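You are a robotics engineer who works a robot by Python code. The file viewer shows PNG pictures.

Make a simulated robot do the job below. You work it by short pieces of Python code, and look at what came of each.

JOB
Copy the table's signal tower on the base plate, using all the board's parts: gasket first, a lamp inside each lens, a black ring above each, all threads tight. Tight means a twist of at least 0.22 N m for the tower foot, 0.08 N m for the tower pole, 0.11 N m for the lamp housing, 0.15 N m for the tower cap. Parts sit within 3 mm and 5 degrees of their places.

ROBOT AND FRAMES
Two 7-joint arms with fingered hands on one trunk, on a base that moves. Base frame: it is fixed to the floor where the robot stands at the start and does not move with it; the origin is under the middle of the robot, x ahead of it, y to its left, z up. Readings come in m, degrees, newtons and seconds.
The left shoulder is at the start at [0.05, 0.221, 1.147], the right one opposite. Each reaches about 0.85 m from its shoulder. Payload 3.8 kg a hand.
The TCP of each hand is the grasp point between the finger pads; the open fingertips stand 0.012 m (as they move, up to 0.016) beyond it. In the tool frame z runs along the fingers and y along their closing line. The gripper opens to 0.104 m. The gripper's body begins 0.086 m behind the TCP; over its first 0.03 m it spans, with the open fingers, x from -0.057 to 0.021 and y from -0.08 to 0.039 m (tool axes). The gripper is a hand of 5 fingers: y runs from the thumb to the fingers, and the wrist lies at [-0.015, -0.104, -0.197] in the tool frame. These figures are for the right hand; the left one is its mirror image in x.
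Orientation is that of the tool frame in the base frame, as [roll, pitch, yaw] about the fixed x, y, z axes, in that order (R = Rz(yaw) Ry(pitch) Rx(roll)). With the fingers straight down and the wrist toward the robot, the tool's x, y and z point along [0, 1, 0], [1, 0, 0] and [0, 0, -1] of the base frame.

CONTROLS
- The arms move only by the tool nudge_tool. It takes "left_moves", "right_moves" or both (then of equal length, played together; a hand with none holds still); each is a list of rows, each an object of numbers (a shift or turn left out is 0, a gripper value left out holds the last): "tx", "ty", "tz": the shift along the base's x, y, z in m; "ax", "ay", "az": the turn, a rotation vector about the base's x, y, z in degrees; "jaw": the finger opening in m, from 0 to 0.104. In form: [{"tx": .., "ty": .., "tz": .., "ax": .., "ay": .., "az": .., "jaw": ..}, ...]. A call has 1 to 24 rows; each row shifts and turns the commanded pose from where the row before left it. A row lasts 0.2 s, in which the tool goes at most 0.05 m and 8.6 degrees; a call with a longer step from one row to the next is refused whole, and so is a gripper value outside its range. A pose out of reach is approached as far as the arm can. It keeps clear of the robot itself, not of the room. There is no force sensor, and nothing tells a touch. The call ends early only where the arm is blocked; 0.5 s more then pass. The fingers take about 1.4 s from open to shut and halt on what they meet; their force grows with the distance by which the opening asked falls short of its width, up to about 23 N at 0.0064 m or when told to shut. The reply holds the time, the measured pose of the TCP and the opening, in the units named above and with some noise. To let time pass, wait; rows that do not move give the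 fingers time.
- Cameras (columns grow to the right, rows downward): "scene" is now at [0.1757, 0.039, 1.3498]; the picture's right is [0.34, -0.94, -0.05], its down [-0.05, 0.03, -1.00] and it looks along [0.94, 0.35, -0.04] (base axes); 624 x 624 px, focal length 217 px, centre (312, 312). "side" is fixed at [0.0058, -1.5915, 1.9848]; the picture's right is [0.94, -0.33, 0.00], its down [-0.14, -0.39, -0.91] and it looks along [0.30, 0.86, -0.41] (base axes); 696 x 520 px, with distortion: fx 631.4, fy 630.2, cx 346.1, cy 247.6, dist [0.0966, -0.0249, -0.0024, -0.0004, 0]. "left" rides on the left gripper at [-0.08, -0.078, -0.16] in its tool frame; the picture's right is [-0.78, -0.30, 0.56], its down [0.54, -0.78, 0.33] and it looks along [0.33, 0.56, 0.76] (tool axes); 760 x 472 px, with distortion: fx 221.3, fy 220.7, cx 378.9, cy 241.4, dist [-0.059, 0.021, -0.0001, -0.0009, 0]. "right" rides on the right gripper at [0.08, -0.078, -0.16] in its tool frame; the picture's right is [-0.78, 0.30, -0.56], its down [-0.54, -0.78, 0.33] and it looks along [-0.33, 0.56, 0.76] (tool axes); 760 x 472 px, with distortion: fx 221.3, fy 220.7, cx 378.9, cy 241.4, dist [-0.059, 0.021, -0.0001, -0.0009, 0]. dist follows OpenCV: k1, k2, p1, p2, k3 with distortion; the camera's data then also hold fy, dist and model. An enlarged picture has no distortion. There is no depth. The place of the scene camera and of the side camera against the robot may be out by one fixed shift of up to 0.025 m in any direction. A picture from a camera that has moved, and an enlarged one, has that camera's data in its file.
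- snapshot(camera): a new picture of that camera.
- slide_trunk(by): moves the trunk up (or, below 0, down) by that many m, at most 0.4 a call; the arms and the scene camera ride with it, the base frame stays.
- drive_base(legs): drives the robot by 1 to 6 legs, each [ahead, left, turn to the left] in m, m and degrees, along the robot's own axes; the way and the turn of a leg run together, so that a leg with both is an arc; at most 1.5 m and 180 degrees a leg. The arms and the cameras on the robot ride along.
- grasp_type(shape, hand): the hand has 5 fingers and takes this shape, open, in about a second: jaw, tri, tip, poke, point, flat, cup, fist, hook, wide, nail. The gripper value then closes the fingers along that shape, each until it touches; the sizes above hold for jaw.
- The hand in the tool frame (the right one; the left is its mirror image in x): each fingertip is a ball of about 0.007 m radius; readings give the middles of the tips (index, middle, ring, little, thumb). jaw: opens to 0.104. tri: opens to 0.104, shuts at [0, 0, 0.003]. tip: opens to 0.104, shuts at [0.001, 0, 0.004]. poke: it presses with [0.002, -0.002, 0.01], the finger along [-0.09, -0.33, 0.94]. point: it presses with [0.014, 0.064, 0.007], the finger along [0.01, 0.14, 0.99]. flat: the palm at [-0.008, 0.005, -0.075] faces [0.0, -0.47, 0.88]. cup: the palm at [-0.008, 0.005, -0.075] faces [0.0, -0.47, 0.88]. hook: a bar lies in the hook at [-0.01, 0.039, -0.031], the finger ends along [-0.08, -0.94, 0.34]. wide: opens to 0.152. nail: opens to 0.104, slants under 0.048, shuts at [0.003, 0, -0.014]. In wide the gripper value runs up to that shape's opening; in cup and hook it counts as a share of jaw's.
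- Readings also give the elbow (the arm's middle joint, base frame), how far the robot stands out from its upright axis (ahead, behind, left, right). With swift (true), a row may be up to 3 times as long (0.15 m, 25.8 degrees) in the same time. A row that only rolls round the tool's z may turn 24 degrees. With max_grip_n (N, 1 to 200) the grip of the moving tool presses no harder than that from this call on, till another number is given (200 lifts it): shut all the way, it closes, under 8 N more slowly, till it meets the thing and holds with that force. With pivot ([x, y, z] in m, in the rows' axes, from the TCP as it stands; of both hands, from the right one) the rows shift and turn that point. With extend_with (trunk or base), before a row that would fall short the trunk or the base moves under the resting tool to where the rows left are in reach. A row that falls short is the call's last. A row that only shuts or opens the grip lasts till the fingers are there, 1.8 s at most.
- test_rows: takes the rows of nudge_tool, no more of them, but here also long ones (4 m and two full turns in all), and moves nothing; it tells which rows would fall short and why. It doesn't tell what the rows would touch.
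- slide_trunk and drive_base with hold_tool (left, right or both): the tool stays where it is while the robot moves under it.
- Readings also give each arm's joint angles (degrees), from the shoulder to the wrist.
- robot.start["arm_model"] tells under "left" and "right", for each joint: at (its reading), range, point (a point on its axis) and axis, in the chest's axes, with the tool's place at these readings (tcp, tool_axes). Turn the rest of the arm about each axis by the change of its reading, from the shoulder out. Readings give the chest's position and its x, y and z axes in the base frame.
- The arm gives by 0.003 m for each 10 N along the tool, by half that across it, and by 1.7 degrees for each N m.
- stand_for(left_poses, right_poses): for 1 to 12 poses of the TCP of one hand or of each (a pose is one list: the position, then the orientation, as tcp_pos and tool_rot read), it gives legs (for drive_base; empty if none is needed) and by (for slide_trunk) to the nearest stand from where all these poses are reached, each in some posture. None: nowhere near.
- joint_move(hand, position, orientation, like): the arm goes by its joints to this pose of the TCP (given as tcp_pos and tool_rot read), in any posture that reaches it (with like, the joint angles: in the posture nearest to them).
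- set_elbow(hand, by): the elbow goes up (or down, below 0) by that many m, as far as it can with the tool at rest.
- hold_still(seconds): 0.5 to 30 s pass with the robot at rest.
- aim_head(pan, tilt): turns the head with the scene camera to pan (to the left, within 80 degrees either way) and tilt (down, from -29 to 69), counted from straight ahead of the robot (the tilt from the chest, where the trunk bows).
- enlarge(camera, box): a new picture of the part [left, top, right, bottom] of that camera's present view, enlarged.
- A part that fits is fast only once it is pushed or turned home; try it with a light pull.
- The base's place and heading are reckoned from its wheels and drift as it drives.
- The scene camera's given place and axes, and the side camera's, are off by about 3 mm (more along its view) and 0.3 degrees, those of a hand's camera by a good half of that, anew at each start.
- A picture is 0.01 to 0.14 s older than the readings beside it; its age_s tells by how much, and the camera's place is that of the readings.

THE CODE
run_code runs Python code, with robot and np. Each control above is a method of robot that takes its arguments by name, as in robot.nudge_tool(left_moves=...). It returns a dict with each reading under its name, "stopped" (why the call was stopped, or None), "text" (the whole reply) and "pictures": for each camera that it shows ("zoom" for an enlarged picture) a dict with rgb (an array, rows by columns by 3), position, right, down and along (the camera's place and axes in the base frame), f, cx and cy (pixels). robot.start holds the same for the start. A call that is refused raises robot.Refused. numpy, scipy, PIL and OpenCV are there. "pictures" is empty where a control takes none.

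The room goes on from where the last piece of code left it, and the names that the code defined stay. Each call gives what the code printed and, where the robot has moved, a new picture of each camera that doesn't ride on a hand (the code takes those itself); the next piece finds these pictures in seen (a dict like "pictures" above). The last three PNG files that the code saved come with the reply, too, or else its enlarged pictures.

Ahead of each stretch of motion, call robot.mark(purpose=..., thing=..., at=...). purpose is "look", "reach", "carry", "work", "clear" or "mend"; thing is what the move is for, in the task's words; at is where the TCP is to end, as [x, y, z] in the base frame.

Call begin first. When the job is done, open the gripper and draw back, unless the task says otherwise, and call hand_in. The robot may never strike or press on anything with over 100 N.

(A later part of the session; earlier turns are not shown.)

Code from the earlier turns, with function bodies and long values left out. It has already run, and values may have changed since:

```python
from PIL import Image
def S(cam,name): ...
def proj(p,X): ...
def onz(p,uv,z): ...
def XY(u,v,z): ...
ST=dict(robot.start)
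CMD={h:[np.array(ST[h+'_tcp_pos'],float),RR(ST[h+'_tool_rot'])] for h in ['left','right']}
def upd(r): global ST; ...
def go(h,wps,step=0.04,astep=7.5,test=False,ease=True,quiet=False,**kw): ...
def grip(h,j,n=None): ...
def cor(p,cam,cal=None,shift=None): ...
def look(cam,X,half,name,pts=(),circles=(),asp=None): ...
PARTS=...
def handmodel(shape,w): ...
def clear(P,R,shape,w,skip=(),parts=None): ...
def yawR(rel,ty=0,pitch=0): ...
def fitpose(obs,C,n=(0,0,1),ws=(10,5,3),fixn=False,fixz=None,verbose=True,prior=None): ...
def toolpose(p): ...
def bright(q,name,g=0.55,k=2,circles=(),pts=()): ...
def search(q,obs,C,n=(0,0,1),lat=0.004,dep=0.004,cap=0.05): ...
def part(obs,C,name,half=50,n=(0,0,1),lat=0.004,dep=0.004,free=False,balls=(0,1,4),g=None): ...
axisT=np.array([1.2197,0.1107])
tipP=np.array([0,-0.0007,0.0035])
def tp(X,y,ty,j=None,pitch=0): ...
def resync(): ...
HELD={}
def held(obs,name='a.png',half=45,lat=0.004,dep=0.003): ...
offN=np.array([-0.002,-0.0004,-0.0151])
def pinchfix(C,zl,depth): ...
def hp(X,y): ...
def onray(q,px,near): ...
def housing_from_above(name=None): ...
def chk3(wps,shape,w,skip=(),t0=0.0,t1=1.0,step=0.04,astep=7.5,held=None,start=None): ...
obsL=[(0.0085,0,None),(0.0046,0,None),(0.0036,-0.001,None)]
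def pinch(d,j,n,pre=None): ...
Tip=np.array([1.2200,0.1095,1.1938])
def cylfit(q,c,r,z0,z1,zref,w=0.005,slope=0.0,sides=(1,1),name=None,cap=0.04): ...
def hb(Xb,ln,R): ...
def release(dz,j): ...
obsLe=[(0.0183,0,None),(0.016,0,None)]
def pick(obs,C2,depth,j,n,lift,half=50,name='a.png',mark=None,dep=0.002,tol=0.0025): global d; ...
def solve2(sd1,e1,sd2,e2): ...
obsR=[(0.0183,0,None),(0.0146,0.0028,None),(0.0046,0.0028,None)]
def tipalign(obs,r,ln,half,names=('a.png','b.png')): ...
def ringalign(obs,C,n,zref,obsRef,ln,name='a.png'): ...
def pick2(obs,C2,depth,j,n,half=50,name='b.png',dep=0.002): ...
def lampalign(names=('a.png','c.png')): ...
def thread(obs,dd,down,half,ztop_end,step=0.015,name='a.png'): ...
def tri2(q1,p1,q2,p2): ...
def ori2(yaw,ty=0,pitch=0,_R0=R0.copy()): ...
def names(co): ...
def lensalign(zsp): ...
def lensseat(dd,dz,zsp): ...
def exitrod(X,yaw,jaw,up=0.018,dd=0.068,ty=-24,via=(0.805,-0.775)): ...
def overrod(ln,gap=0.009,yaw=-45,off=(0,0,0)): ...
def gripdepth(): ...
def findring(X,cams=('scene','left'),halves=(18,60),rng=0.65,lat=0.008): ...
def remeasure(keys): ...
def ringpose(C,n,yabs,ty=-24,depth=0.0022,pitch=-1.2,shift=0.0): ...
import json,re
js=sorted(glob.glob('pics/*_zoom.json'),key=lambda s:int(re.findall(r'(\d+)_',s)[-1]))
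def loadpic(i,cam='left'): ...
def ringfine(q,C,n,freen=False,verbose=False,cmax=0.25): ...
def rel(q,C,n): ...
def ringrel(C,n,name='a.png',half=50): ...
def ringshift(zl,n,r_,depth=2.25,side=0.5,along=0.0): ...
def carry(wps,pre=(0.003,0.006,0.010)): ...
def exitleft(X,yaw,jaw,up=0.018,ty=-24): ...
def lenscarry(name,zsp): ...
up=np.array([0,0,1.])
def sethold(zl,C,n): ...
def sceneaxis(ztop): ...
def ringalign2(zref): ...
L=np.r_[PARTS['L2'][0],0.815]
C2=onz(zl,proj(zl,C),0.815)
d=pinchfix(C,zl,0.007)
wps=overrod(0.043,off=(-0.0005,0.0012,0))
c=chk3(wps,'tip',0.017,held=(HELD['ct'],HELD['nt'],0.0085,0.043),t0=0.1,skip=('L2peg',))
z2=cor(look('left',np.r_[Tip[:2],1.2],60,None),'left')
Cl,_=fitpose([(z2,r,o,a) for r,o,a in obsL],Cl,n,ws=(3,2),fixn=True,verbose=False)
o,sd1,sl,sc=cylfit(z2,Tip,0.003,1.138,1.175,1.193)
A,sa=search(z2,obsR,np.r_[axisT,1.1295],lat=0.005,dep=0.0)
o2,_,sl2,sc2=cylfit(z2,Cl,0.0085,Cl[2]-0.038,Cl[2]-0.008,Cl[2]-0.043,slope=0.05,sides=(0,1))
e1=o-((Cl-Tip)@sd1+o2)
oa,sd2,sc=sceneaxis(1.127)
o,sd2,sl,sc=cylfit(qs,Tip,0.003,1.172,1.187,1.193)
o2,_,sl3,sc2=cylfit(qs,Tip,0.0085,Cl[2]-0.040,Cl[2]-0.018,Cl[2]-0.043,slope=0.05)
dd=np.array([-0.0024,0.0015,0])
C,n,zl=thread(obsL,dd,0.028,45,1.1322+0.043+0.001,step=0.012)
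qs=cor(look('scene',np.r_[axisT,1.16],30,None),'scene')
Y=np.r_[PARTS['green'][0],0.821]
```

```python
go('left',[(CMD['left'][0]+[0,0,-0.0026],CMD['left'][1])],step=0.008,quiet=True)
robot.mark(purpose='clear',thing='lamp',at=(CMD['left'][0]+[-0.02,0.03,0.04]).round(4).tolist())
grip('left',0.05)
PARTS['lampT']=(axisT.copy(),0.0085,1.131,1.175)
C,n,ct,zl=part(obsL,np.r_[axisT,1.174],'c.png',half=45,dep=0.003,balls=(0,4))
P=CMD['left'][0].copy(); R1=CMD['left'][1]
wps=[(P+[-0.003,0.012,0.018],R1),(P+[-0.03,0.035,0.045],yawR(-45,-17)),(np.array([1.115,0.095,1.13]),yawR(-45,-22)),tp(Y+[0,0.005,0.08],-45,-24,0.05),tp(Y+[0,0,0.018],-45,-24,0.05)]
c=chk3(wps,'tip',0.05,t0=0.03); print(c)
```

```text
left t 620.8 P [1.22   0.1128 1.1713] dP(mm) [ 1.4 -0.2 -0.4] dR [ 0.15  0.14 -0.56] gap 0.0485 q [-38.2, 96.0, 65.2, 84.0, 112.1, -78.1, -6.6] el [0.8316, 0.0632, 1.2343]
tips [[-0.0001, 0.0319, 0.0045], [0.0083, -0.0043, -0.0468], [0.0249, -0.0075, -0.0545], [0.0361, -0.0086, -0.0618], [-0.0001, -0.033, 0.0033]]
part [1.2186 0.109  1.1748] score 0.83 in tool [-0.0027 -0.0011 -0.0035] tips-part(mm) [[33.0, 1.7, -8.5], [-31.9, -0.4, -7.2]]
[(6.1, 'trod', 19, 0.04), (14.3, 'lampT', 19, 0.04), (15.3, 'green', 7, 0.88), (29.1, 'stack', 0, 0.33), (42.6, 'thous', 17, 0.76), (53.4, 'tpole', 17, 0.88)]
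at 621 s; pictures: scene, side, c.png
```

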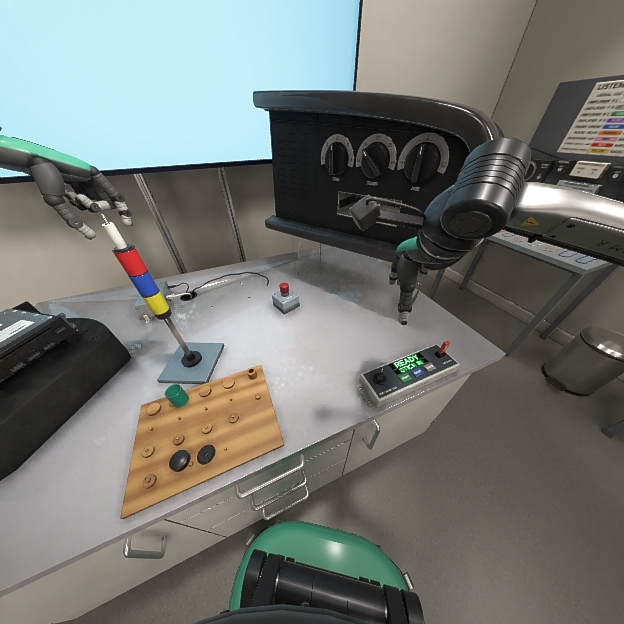

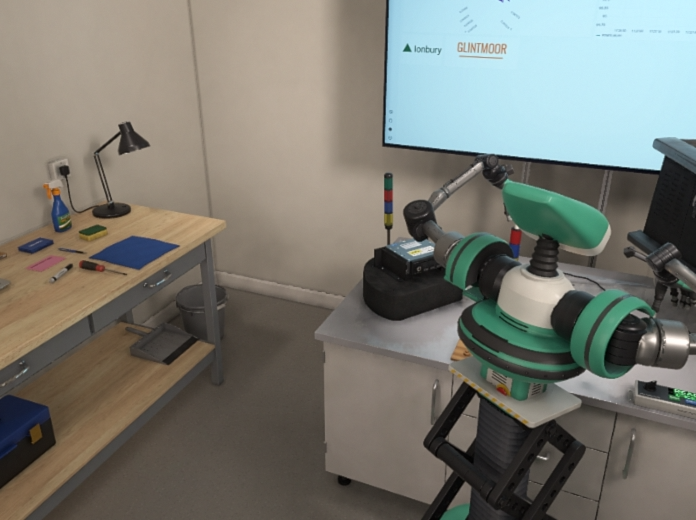

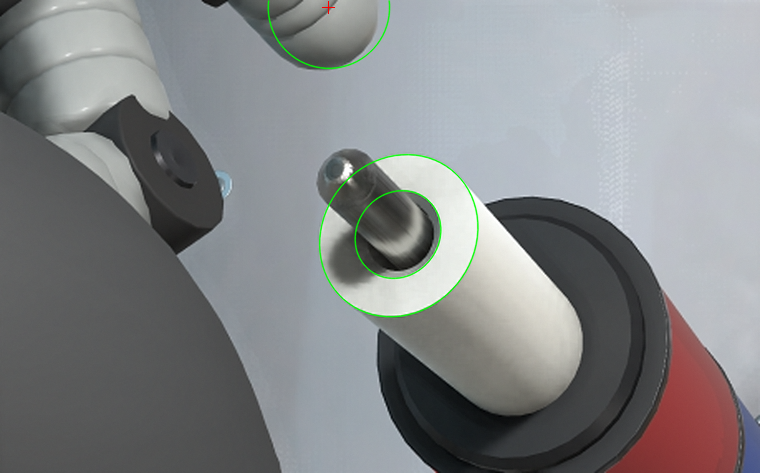

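```python
robot.mark(purpose='reach',thing='green lens',at=tp(Y-[0,0,0.010],-45,-24)[0].round(4).tolist())
go('left',wps)
C,n,ct,zl=part(obsLe,Y,'a.png',half=55,dep=0.002,balls=(0,4))
C2=onz(zl,proj(zl,C),0.821); d=pinchfix(C,zl,0.010); print(d); assert np.linalg.norm(d[:2])<0.005
C,n,zl=pick2(obsLe,C2,0.010,0.027,7,half=55)
resync()
wps=overrod(0.049,gap=0.011)
wps[1]=hp(XY(0.775,-0.805,1.16),-45)
print(chk3(wps,'tip',0.0366,held=(HELD['ct'],HELD['nt'],0.0183,0.049),t0=0.0,skip=('green',)))
```

```text
left t 624.1 P [1.1175 0.039  0.8409] dP(mm) [ 0.8 -0.5 -1.3] dR [ 0.11 -0.27 -0.68] gap 0.0485 q [-44.2, 62.6, 33.0, 103.7, 106.3, -48.8, -25.8] el [0.7128, 0.0087, 1.1046]
part [1.1167 0.0369 0.8212] score 0.99 in tool [ 0.0078 -0.0019  0.0192] tips-part(mm) [[33.8, -0.0, 16.7], [-31.1, -1.8, 17.7]]
[-0.0012  0.0006 -0.0275]
left t 625.0 P [1.1167 0.0418 0.8144] dP(mm) [ 1.2  1.6 -0.3] dR [ 0.11 -0.27 -0.68] gap 0.0485 q [-41.2, 63.4, 26.4, 100.2, 108.2, -45.7, -29.8] el [0.7228, 0.0131, 1.1007]
part [1.1153 0.0365 0.8216] score 0.99 in tool [-0.0053 -0.0016 -0.0054] tips-part(mm) [[33.5, 1.9, -11.1], [-31.4, 0.1, -10.2]]
fix [-0.0009 -0.0012  0.0003]
left t 626.5 P [1.116  0.0405 0.8141] dP(mm) [ 1.4  1.5 -0.9] dR [ 0.21 -0.27 -0.68] gap 0.0299 q [-41.6, 63.2, 26.8, 100.6, 107.9, -45.6, -29.5] el [0.7243, 0.0129, 1.0975]
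tips [0.0004, 0.0221, 0.0043] [-0.0001, -0.0242, 0.0031]
pose [1.115  0.0372 0.8209] tilt(deg) x,y [-0.7  0.2] inl 139 / 144
part [1.115  0.0372 0.8209] score 0.99 in tool [-0.0038 -0.0009 -0.0061] tips-part(mm) [[23.1, 0.4, -11.1], [-23.2, -1.2, -9.9]]
mid [ -0.0796  -0.4174 -10.5068]
[(10.8, 'held-trod', -1, 0.89), (25.5, 'held-bdisc', -1, 0.0), (27.7, 'held-ydisc', -1, 0.0), (28.3, 'held-L2peg', -1, 0.0), (29.8, 'held-lampT', -1, 0.89), (35.7, 'L2peg', 7, 0.0)]
at 627 s; pictures: scene, side, a.png, b.png
```

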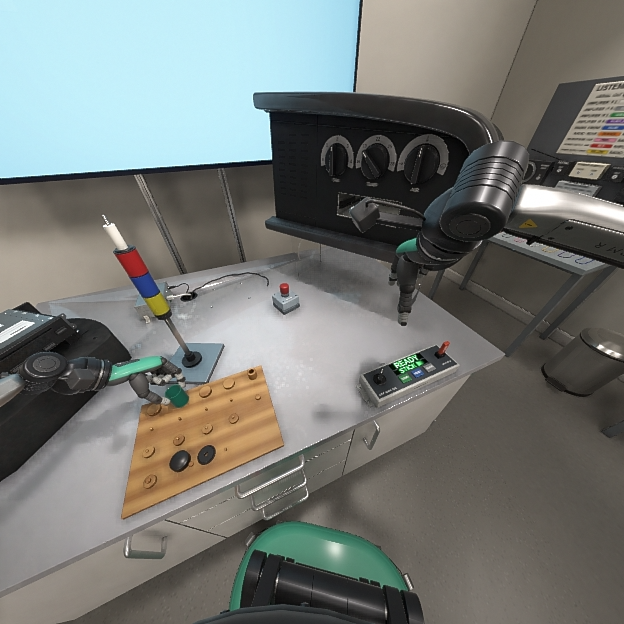

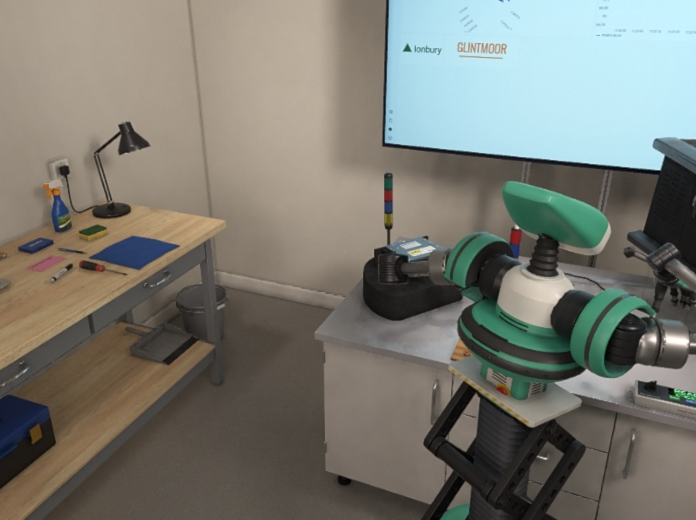

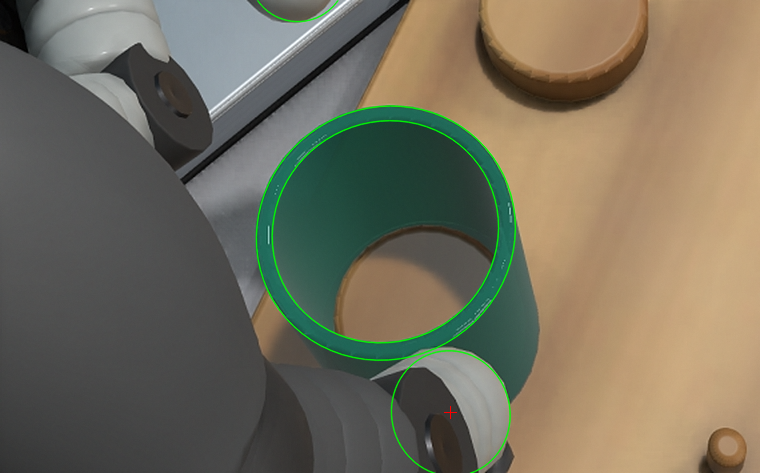

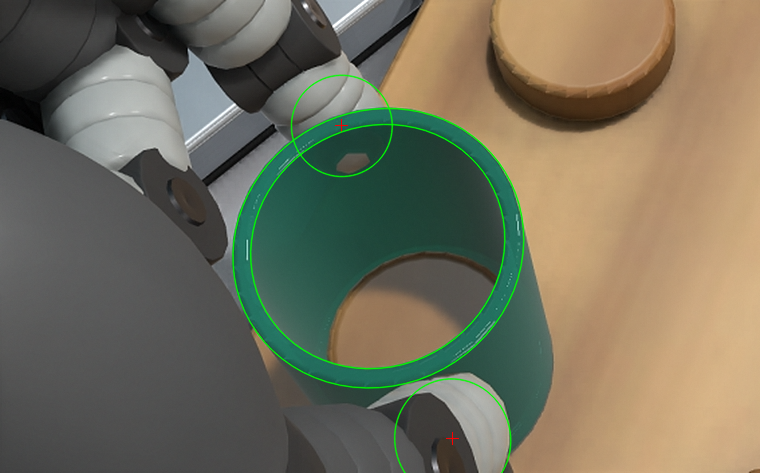

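```python
PARTS['gdisc']=(PARTS.pop('green')[0],0.0145,0.772,0.778)
dd,dz=lenscarry('green',1.1315)
```

```text
left t 630.3 P [1.2221 0.1101 1.2473] dP(mm) [ 1.3 -0.4  0.6] dR [-0.11 -0.23 -0.82] gap 0.0295 q [-38.6, 105.1, 70.7, 68.3, 122.4, -87.6, -5.7] el [0.8609, 0.0589, 1.2684]
pose [1.2207 0.1057 1.2563] tilt(deg) x,y [-0.2  0.2] inl 141 / 143
part [1.2207 0.1057 1.2563] score 0.99 in tool [-0.0035 -0.0007 -0.006 ] tips-part(mm) [[22.7, 0.1, -11.1], [-22.0, -1.4, -10.1]]
axis in tool 24.0 -0.5
lower end [ 0.9037 -4.0198 13.4904]
left t 631.5 P [1.2208 0.113  1.1837] dP(mm) [0.8 1.  3.1] dR [-0.   -0.42 -0.64] gap 0.0295 q [-41.2, 98.3, 66.9, 76.4, 121.7, -80.6, -7.8] el [0.8405, 0.0624, 1.24]
pose [1.2204 0.1102 1.1909] tilt(deg) x,y [0.1 0.5] inl 134 / 144
part [1.2204 0.1102 1.1909] score 0.99 in tool [-0.0039 -0.0004 -0.0059] tips-part(mm) [[22.4, 0.6, -11.1], [-22.0, -1.5, -9.2]]
axis in tool 23.7 -0.1
left rod score 0.82 need -1.05
lamp - lens [ -0.8098   0.7865 -15.0957]
scene below, held 0.7 1.1 -0.0 0.86 0.71
shift [-0.0027  1.0557  0.    ] down -11.495720804746812
at 632 s; pictures: scene, side, a.png, b.png
```

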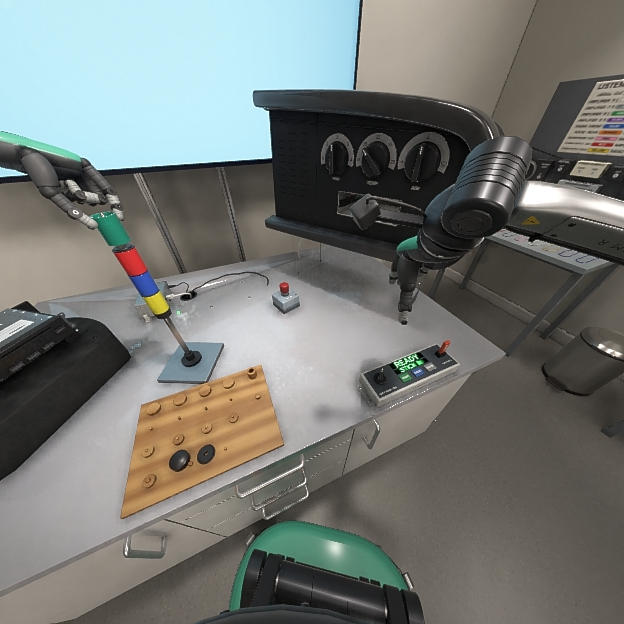

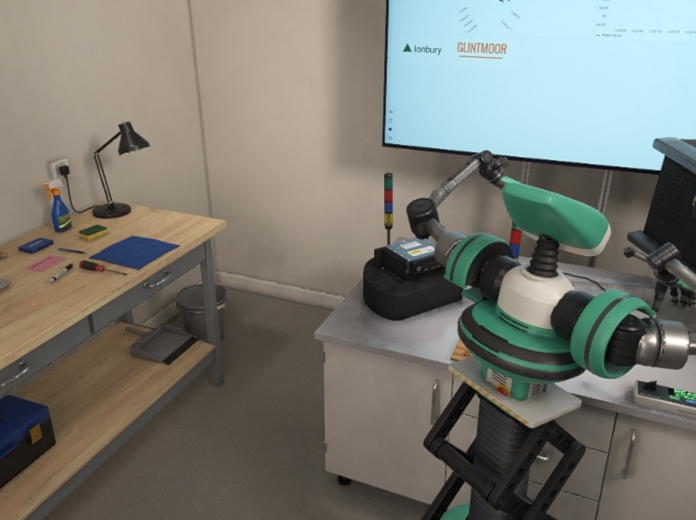

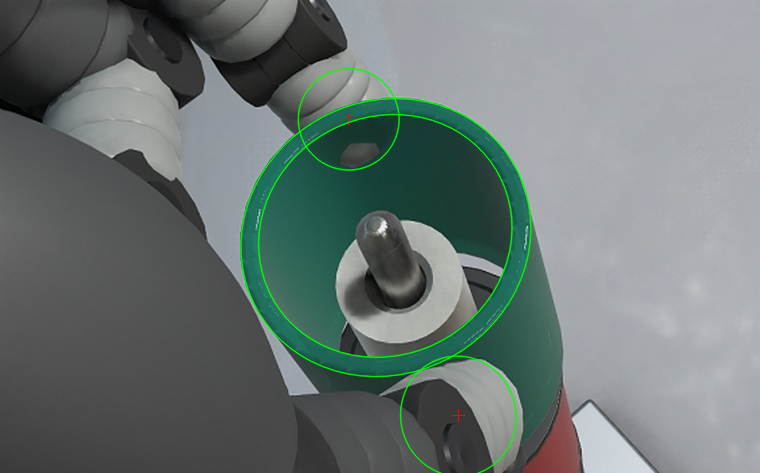

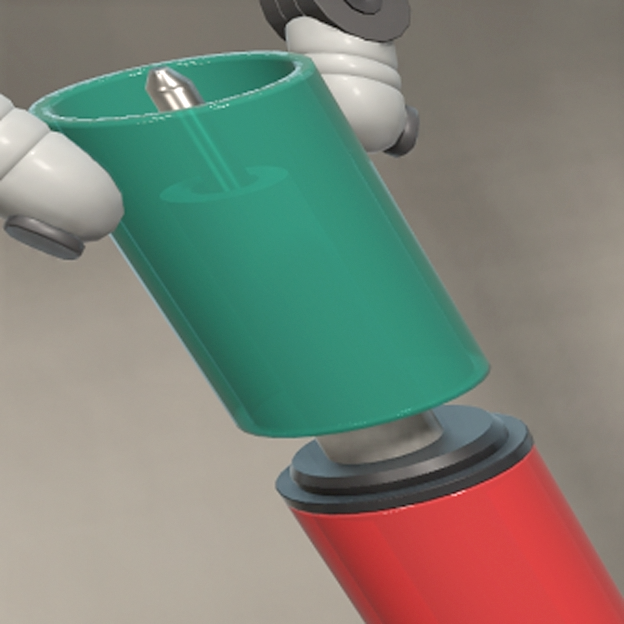

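```python
lensseat(dd+[-0.0003,0,0],dz-0.0003,1.1315)
```

```text
left t 632.8 P [1.2206 0.1133 1.1709] dP(mm) [0.9 0.2 3.9] dR [-0.   -0.42 -0.64] gap 0.0307 q [-41.9, 97.5, 66.0, 77.1, 121.9, -79.1, -8.8] el [0.834, 0.0618, 1.2352]
pose [1.2214 0.1107 1.1784] tilt(deg) x,y [ 0.2 -0. ] inl 137 / 144
part [1.2214 0.1107 1.1784] score 0.99 in tool [-0.0041 -0.0003 -0.0068] tips-part(mm) [[22.4, 0.3, -12.0], [-22.1, -1.7, -10.1]]
axis in tool 24.2 0.1
lamp - lens [-1.1007 -0.5751 -3.2559]
at 633 s; pictures: scene, side, a.png, b.png
```

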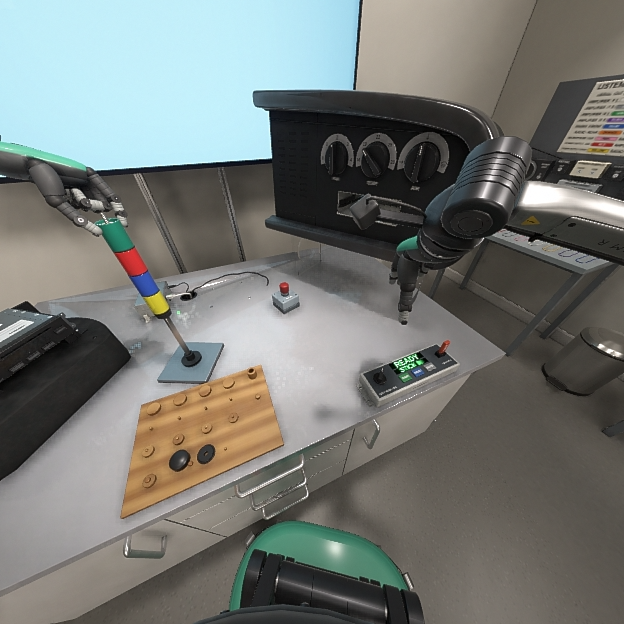

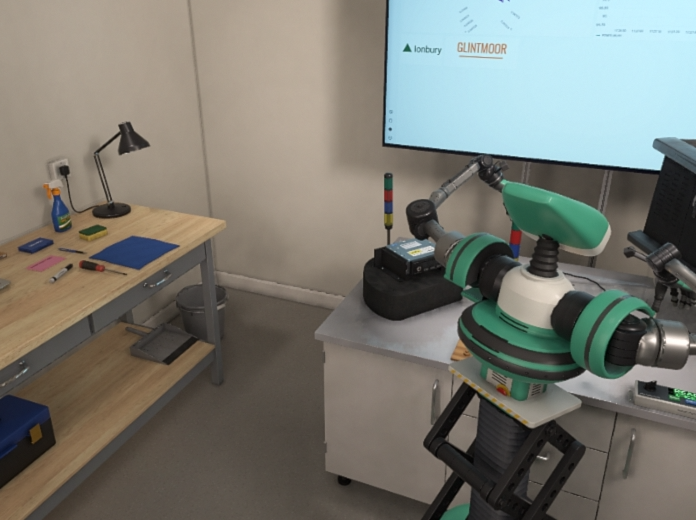

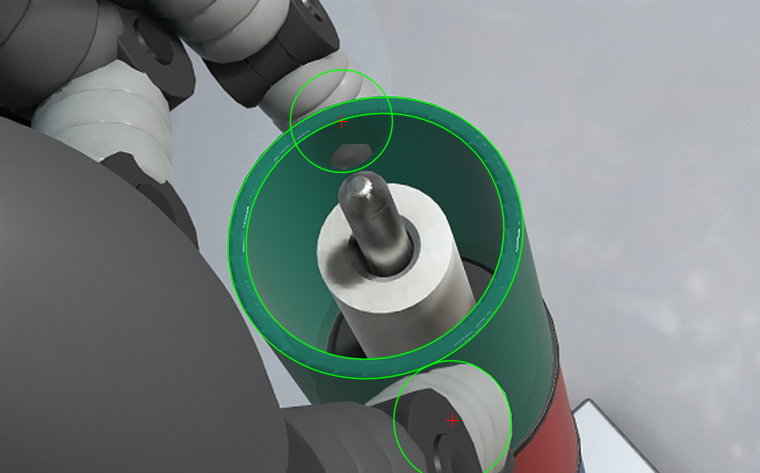

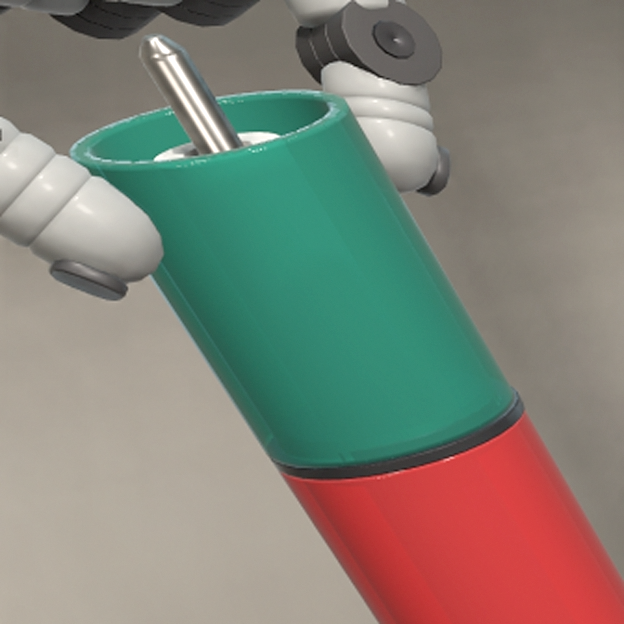

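```python
robot.mark(purpose='clear',thing='green lens',at=(CMD['left'][0]+[-0.02,0.03,0.04]).round(4).tolist())
grip('left',0.052)
PARTS.pop('lampT'); PARTS['stack']=(axisT.copy(),0.0183,0.974,1.1785); ZTOP=1.1785
C,n,ct,zl=part(obsLe,np.r_[axisT,1.178],None,half=55,dep=0.003,balls=(0,4),free=True)
print(offN)
ids=[int(re.findall(r'(\d+)_',j)[-1]) for j in js]; ids=[i for i in ids if 1370<=i<=1416]
ims=[]
for i in ids:
    im=Image.open('pics/%d_zoom.png'%i).convert('RGB'); p=json.load(open('pics/%d_zoom.json'%i)); print(i,im.size,toolpose(cor(p,'left'))[0] if im.size[0]==760 else '')
    ims.append(im.resize((int(im.size[0]*400/im.size[1]),400)))
def sheet(ims,name,W=1700):
    sh=Image.new('RGB',(W,400*3)); x=y=0
    for im in ims:
        if x+im.size[0]>W: x=0; y+=400
        if y>=1200: break
        sh.paste(im,(x,y)); x+=im.size[0]
    sh.save(name)
sheet(ims[:len(ims)//2],'a.png'); sheet(ims[len(ims)//2:],'b.png')
```

```text
left t 634.4 P [1.2197 0.1144 1.1687] dP(mm) [0.  1.3 1.7] dR [ 0.09 -0.14 -0.56] gap 0.0514 q [-42.0, 97.3, 65.9, 77.2, 121.8, -79.0, -8.8] el [0.8356, 0.0629, 1.2331]
tips [[-0.0002, 0.0325, 0.0037], [0.0081, -0.0029, -0.0478], [0.0247, -0.0068, -0.0571], [0.0373, -0.0077, -0.0627], [-0.0003, -0.034, 0.0029]]
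pose [1.2215 0.1112 1.1797] tilt(deg) x,y [ 0.1 -0.3] inl 134 / 142
part [1.2215 0.1112 1.1797] score 0.98 in tool [-0.0059 -0.0003 -0.0084] tips-part(mm) [[32.8, 1.4, -13.5], [-33.7, -0.7, -12.5]]
[-0.002  -0.0004 -0.0151]
1373 (760, 473) [ 1.2245 -0.0773  0.7866]
1376 (760, 473) [ 1.2245 -0.0773  0.7866]
1378 (624, 624) 
1380 (624, 624) 
1388 (760, 473) [ 1.2153 -0.1278  0.792 ]
1390 (624, 624) 
1396 (760, 473) [ 1.2087 -0.1373  0.7729]
1402 (760, 473) [ 1.2087 -0.1381  0.7716]
1409 (760, 473) [ 1.2064 -0.1373  0.7699]
at 634 s; pictures: scene, side, a.png, b.png
```

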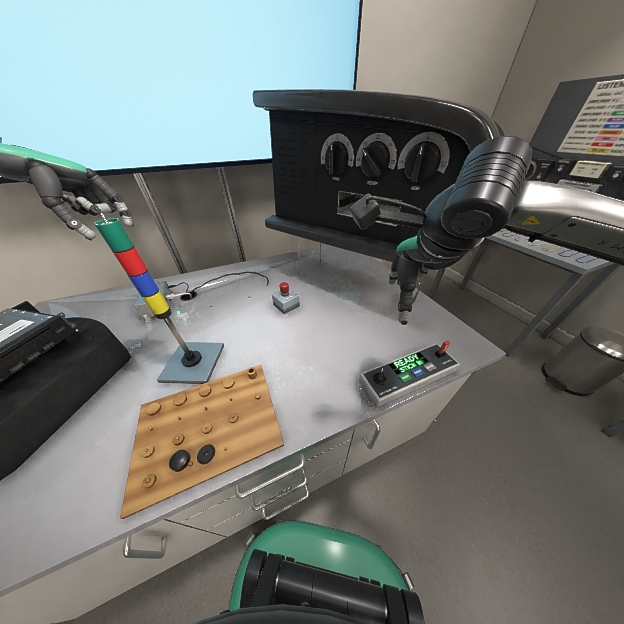

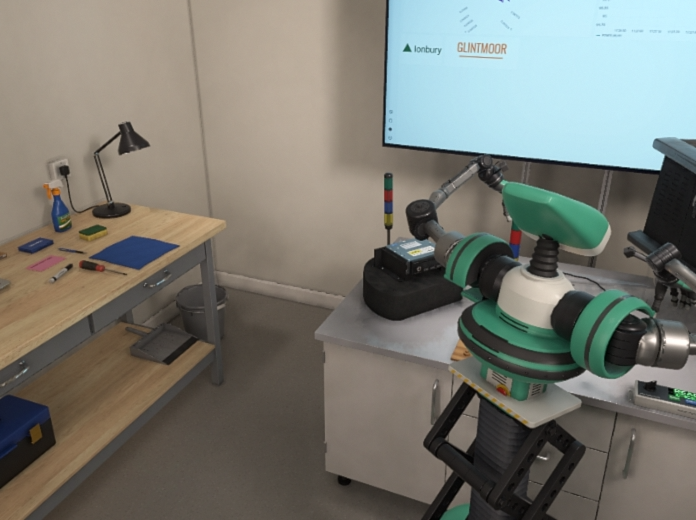

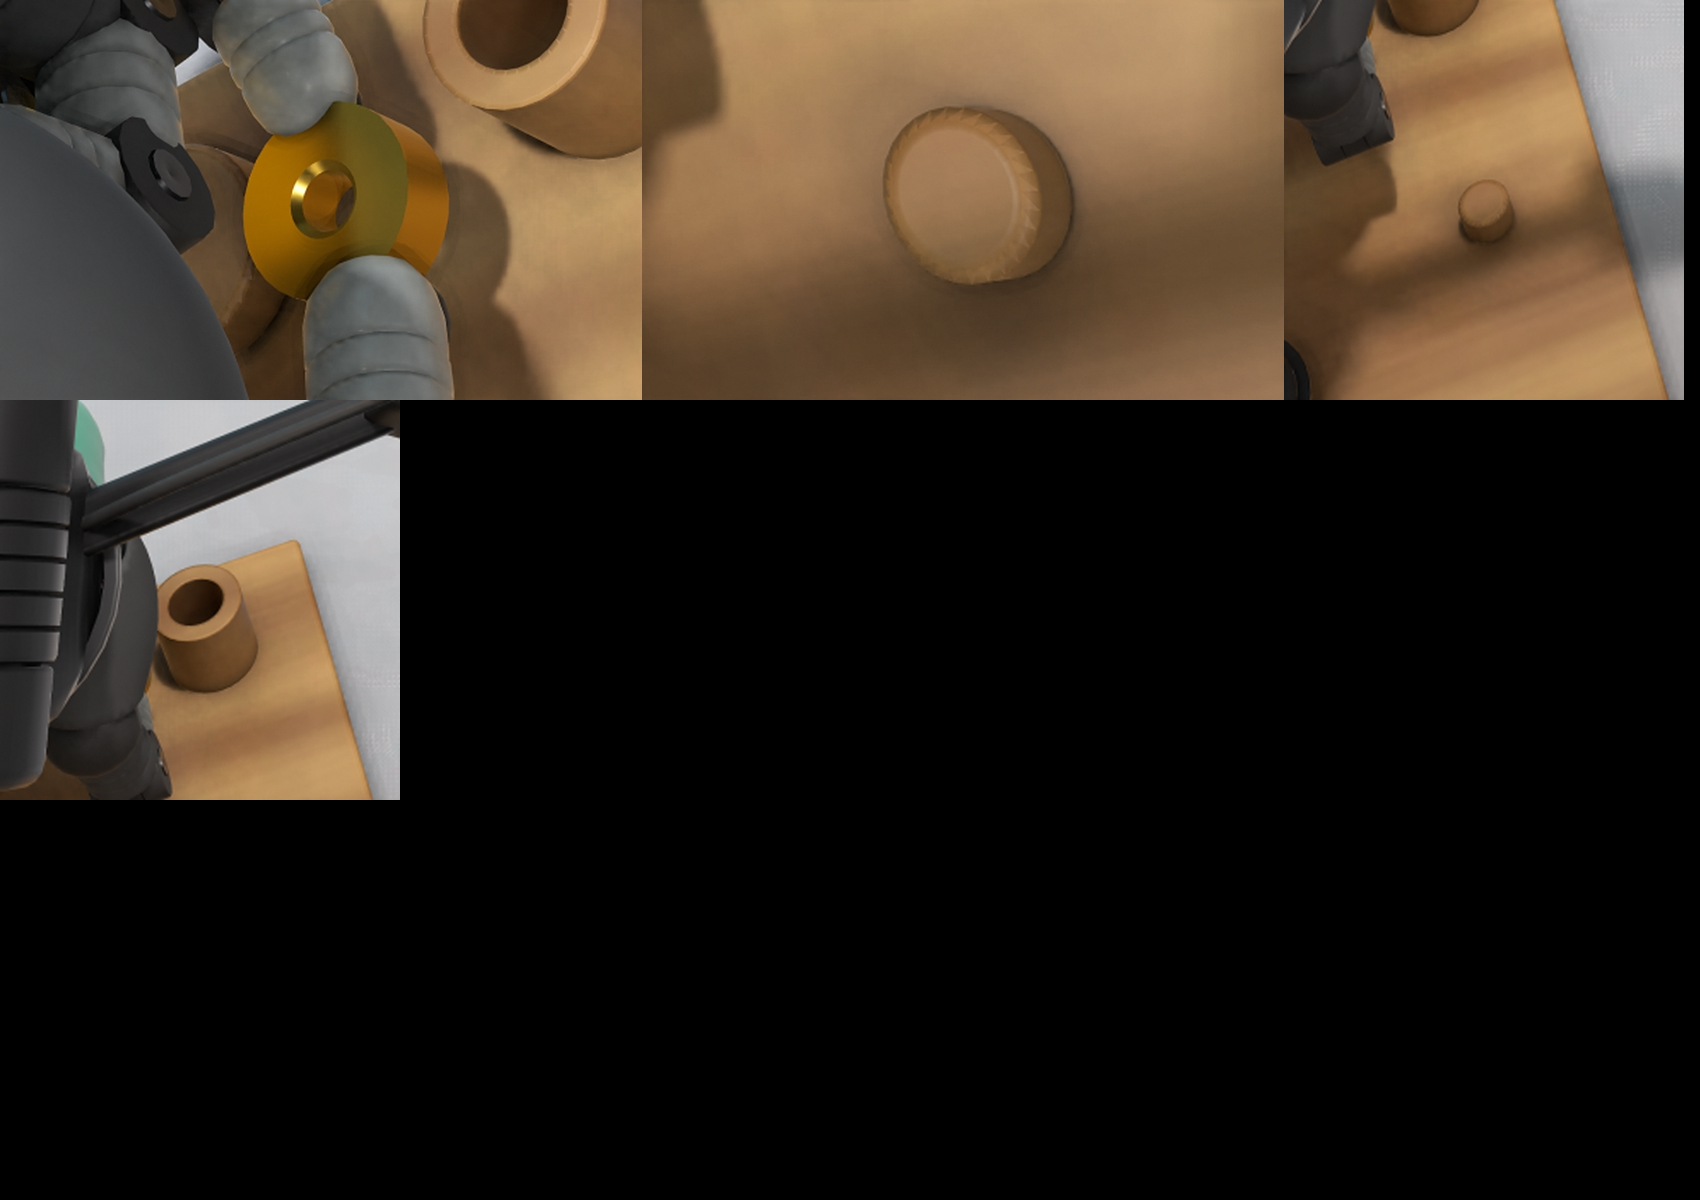

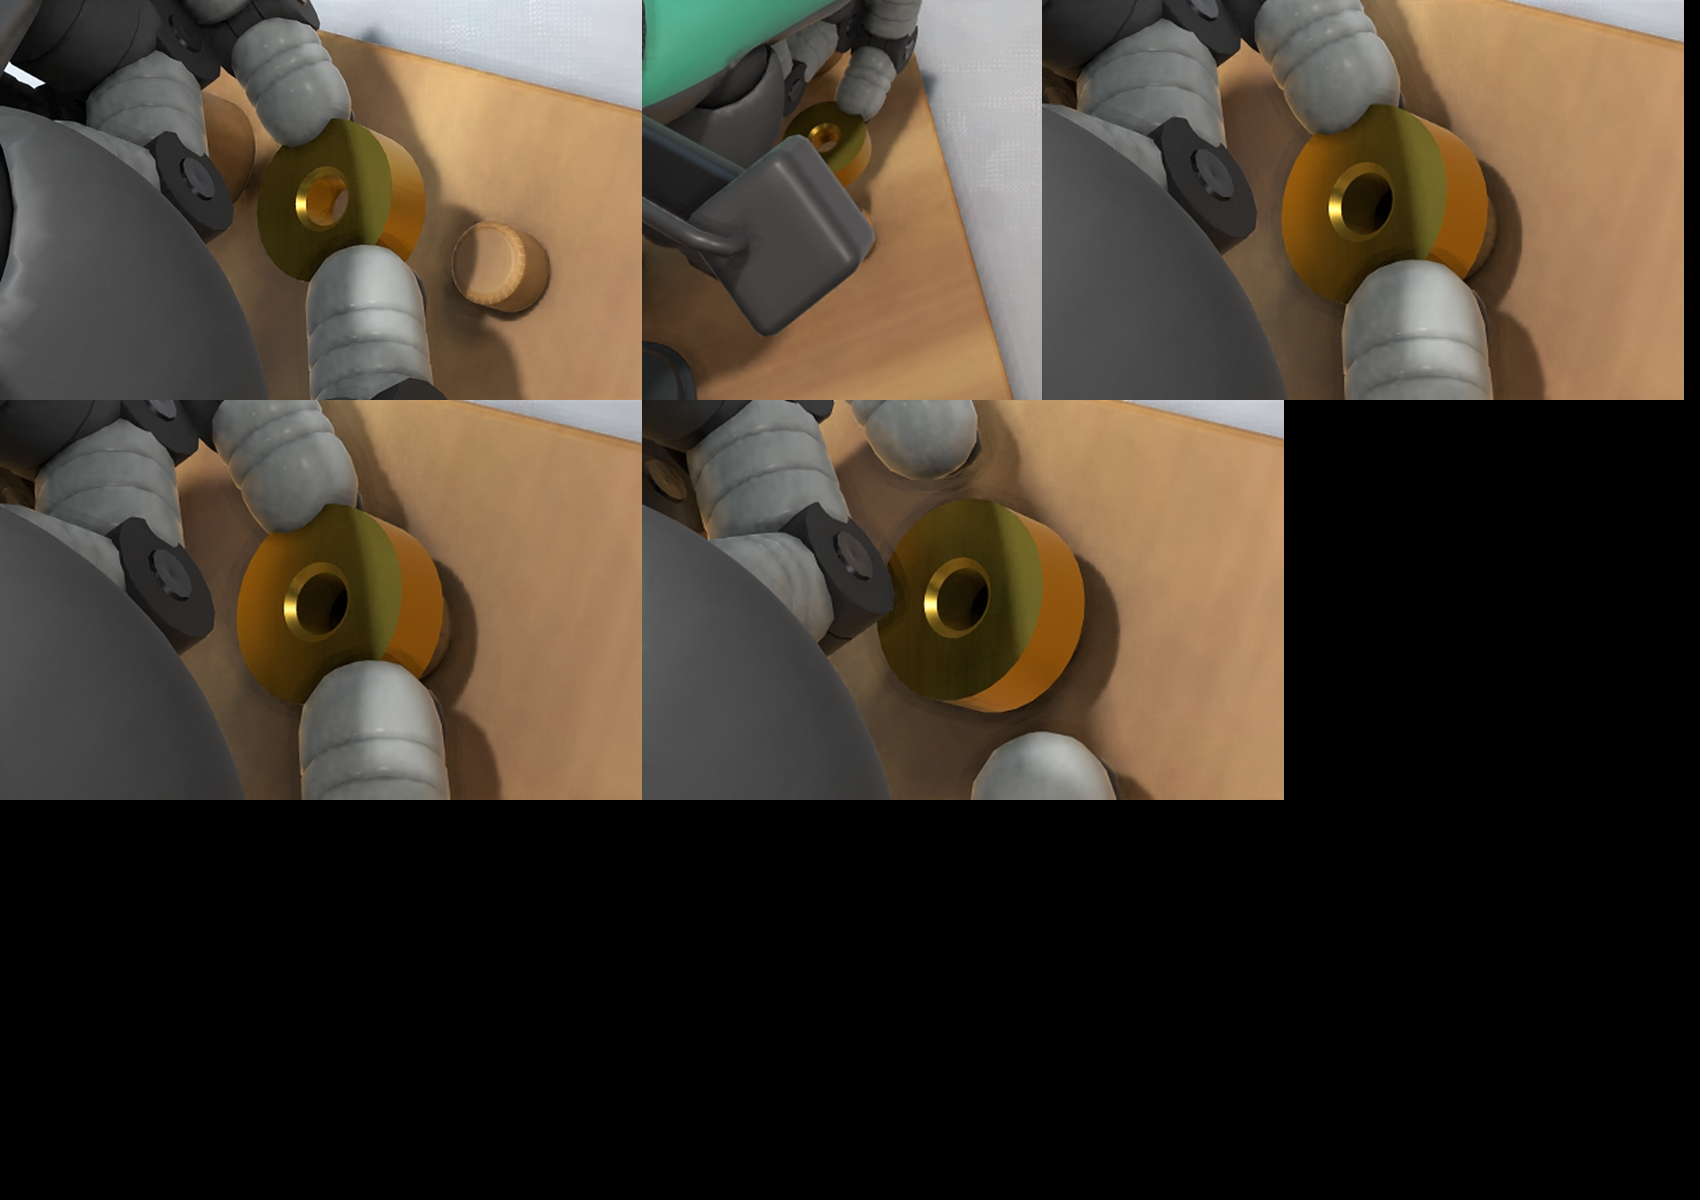

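```python
_hm=handmodel
def handmodel(shape,w,_hm=_hm):
    if shape!='nail': return _hm(shape,w)
    C,r=_hm('tip',w); C=C.copy(); r=r.copy(); h=(w+0.0165)/2
    for i0,sg in ((0,1),(7,-1)):
        C[i0]=(-0.002,sg*h,-0.015); C[i0+1]=(-0.002,sg*(h+0.009),-0.020); C[i0+2]=(-0.002,sg*(h+0.018),-0.026); C[i0+3]=(-0.002,sg*(h+0.019),-0.038); C[i0+4]=(-0.003,sg*(h+0.016),-0.052)
    return C,r
def npose(X,y,j=None): R=yawR(y,0); return (np.array(X)-R@offN,R)+(() if j is None else (j,))
PARTS['ringF']=(PARTS['ringF'][0]+[0.0004,0],)+tuple(PARTS['ringF'][1:])
RF=np.r_[PARTS['ringF'][0],0.7767]
for y in (-60,-52,-45,-38,-30): print(y,[k for k in clear(*npose([RF[0],RF[1],0.778],y),'nail',0.047,skip=('ringF',),parts={k:v for k,v in PARTS.items()})])
P=CMD['left'][0].copy(); R1=CMD['left'][1]
wps=[(P+[-0.003,0.010,0.02],R1),(P+[-0.03,0.03,0.052],yawR(-45,-22)),(np.array([1.125,0.02,1.12]),yawR(-45,-17),0.047),(np.array([1.10,-0.07,0.90]),yawR(-46,-12)),(np.array([1.062,-0.108,0.812]),yawR(-46,-4)),npose([RF[0],RF[1],0.797],-46)]
print(chk3(wps,'tip',0.104,t1=0.45)); print(chk3(wps,'nail',0.047,t0=0.4))
go('left',wps+[npose([RF[0],RF[1],0.7765],-46)],test=True)
```

```text
-60 [(-2.1, 'board', 7), (-1.0, 'peg7', 7), (2.6, 'riser3', 14)]
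-52 [(-2.1, 'board', 7), (2.8, 'riser3', 14), (3.2, 'peg7', 7)]
-45 [(-2.1, 'board', 7), (3.8, 'riser3', 14), (5.4, 'cap', 13)]
-38 [(-2.1, 'board', 7), (3.1, 'cap', 13), (5.3, 'riser3', 20)]
-30 [(-2.1, 'board', 7), (1.3, 'cap', 13), (2.0, 'riser3', 2)]
[(-7.0, 'stack', 0, 0.25), (-5.0, 'trod', 2, 0.25), (127.9, 'thous', 0, 0.45)]
[(13.4, 'ringF', 7, 0.9), (15.2, 'cap', 7, 0.9), (16.5, 'peg7', 7, 0.9), (27.1, 'riser3', 0, 0.87), (37.0, 'stack', 17, 0.4), (52.3, 'trod', 17, 0.4)]
17 every row is in reach
at 634 s; pictures: scene, side
```

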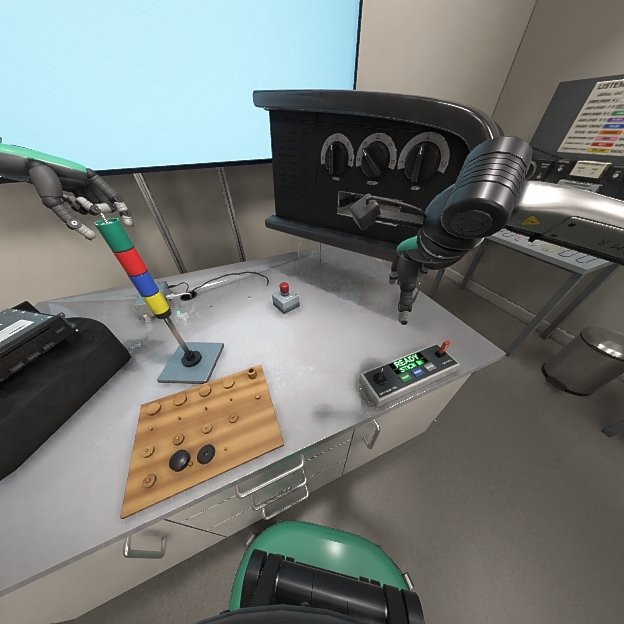

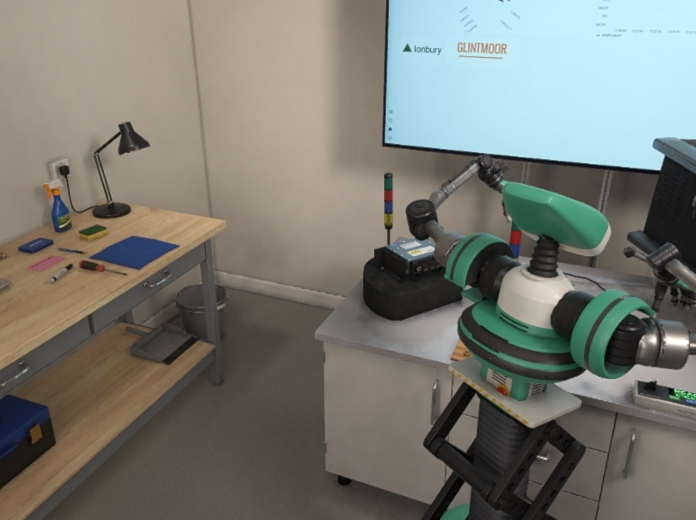

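```python
w1=[(P+[-0.003,0.010,0.022],R1),(P+[-0.035,0.015,0.058],yawR(-45,-22))]
w2=[(np.array([1.125,0.06,1.205]),yawR(-45,-20),0.047),(np.array([1.11,-0.03,1.03]),yawR(-45,-16)),(np.array([1.095,-0.075,0.89]),yawR(-45,-12)),(np.array([1.062,-0.108,0.812]),yawR(-45,-4)),npose([RF[0],RF[1],0.797],-45)]
c1=chk3(w1,'tip',0.052,t0=0.1); c2=chk3(w2,'tip',0.104,t1=0.5,start=w1[-1]); c3=chk3(w2,'nail',0.047,t0=0.3,start=w1[-1]); print(c1,c2,c3); assert c1[0][0]>4 and c2[0][0]>12 and c3[0][0]>10
go('left',w1+w2,test=True)
go('left',w1,step=0.03)
robot.mark(purpose='reach',thing='black ring',at=npose([RF[0],RF[1],0.7765],-45)[0].round(4).tolist())
upd(robot.grasp_type(shape='nail',hand='left'))
go('left',w2)
print(ST['left_fingertips'])
C,n,ct,zl=part(obsR,RF,'a.png',half=60,dep=0.002,balls=(0,4))
S('left','b.png')
qs=cor(look('scene',RF+[0,0,0.01],26,None),'scene'); bright(qs,'c.png',k=1,g=0.7)
```

```text
[(1.6, 'stack', 19, 0.1), (9.5, 'trod', 19, 0.1), (179.8, 'thous', 0, 0.1)] [(13.0, 'trod', 0, 0.13), (23.6, 'stack', 0, 0.16), (123.1, 'thous', 16, 0.49)] [(13.4, 'ringF', 7, 0.89), (15.7, 'cap', 7, 0.89), (16.9, 'peg7', 7, 0.97), (26.6, 'riser3', 0, 0.86), (44.8, 'stack', 17, 0.33), (56.5, 'trod', 17, 0.31)]
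Traceback (most recent call last):
  File "code279", line 3, in <module>
    c1=chk3(w1,'tip',0.052,t0=0.1); c2=chk3(w2,'tip',0.104,t1=0.5,start=w1[-1]); c3=chk3(w2,'nail',0.047,t0=0.3,start=w1[-1]); print(c1,c2,c3); assert c1[0][0]>4 and c2[0][0]>12 and c3[0][0]>10
                                                                                                                                                       ^^^^^^^^^^^^^^^^^^^^^^^^^^^^^^^^^^^^^^^^^^
AssertionError
at 634 s; pictures: none, as the robot has not moved
```

```python
w1=[(P+[-0.001,0.004,0.022],R1),(P+[-0.035,0.015,0.060],yawR(-45,-22))]
w2[0]=(np.array([1.12,0.07,1.215]),yawR(-45,-20),0.047)
print(chk3(w1,'tip',0.052,t0=0.3),chk3(w2,'tip',0.104,t1=0.5,start=w1[-1]))
assert go('left',w1+w2,test=True)
go('left',w1,step=0.03)
robot.mark(purpose='reach',thing='black ring',at=npose([RF[0],RF[1],0.7765],-45)[0].round(4).tolist())
upd(robot.grasp_type(shape='nail',hand='left'))
go('left',w2)
print(ST['left_fingertips'])
C,n,ct,zl=part(obsR,RF,'a.png',half=60,dep=0.002,balls=(0,4))
S('left','b.png')
qs=cor(look('scene',RF+[0,0,0.01],26,None),'scene'); bright(qs,'c.png',k=1,g=0.7)
```

```text
[(4.7, 'stack', 0, 0.33), (11.9, 'trod', 0, 0.47), (194.3, 'thous', 0, 0.3)] [(17.0, 'trod', 0, 0.13), (28.1, 'stack', 0, 0.17), (124.0, 'thous', 16, 0.49)]
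18 every row is in reach
left t 635.6 P [1.1839 0.127  1.2261] dP(mm) [-0.8 -1.1 -0.9] dR [ 0.01 -0.19 -0.43] gap 0.0513 q [-34.2, 97.6, 68.6, 73.9, 118.5, -89.0, -7.7] el [0.8298, 0.0622, 1.2457]
left t 640.4 P [ 1.0529 -0.1113  0.7833] dP(mm) [-0.4  0.9  1.4] dR [ 0.2   0.01 -0.8 ] gap 0.0463 q [-53.7, 31.7, 17.0, 139.7, 30.0, -45.0, 1.5] el [0.6256, -0.1222, 1.0535]
[[-0.0008, 0.0297, -0.0148], [0.0079, -0.0023, -0.0464], [0.0253, -0.0067, -0.0549], [0.036, -0.0082, -0.062], [-0.0009, -0.0307, -0.0136]]
part [ 1.053  -0.1141  0.7767] score 0.92 in tool [-0.0019 -0.0014  0.0071] tips-part(mm) [[31.0, 2.2, 21.9], [-29.4, 0.1, 20.6]]
at 640 s; pictures: scene, side, a.png, b.png, c.png
```

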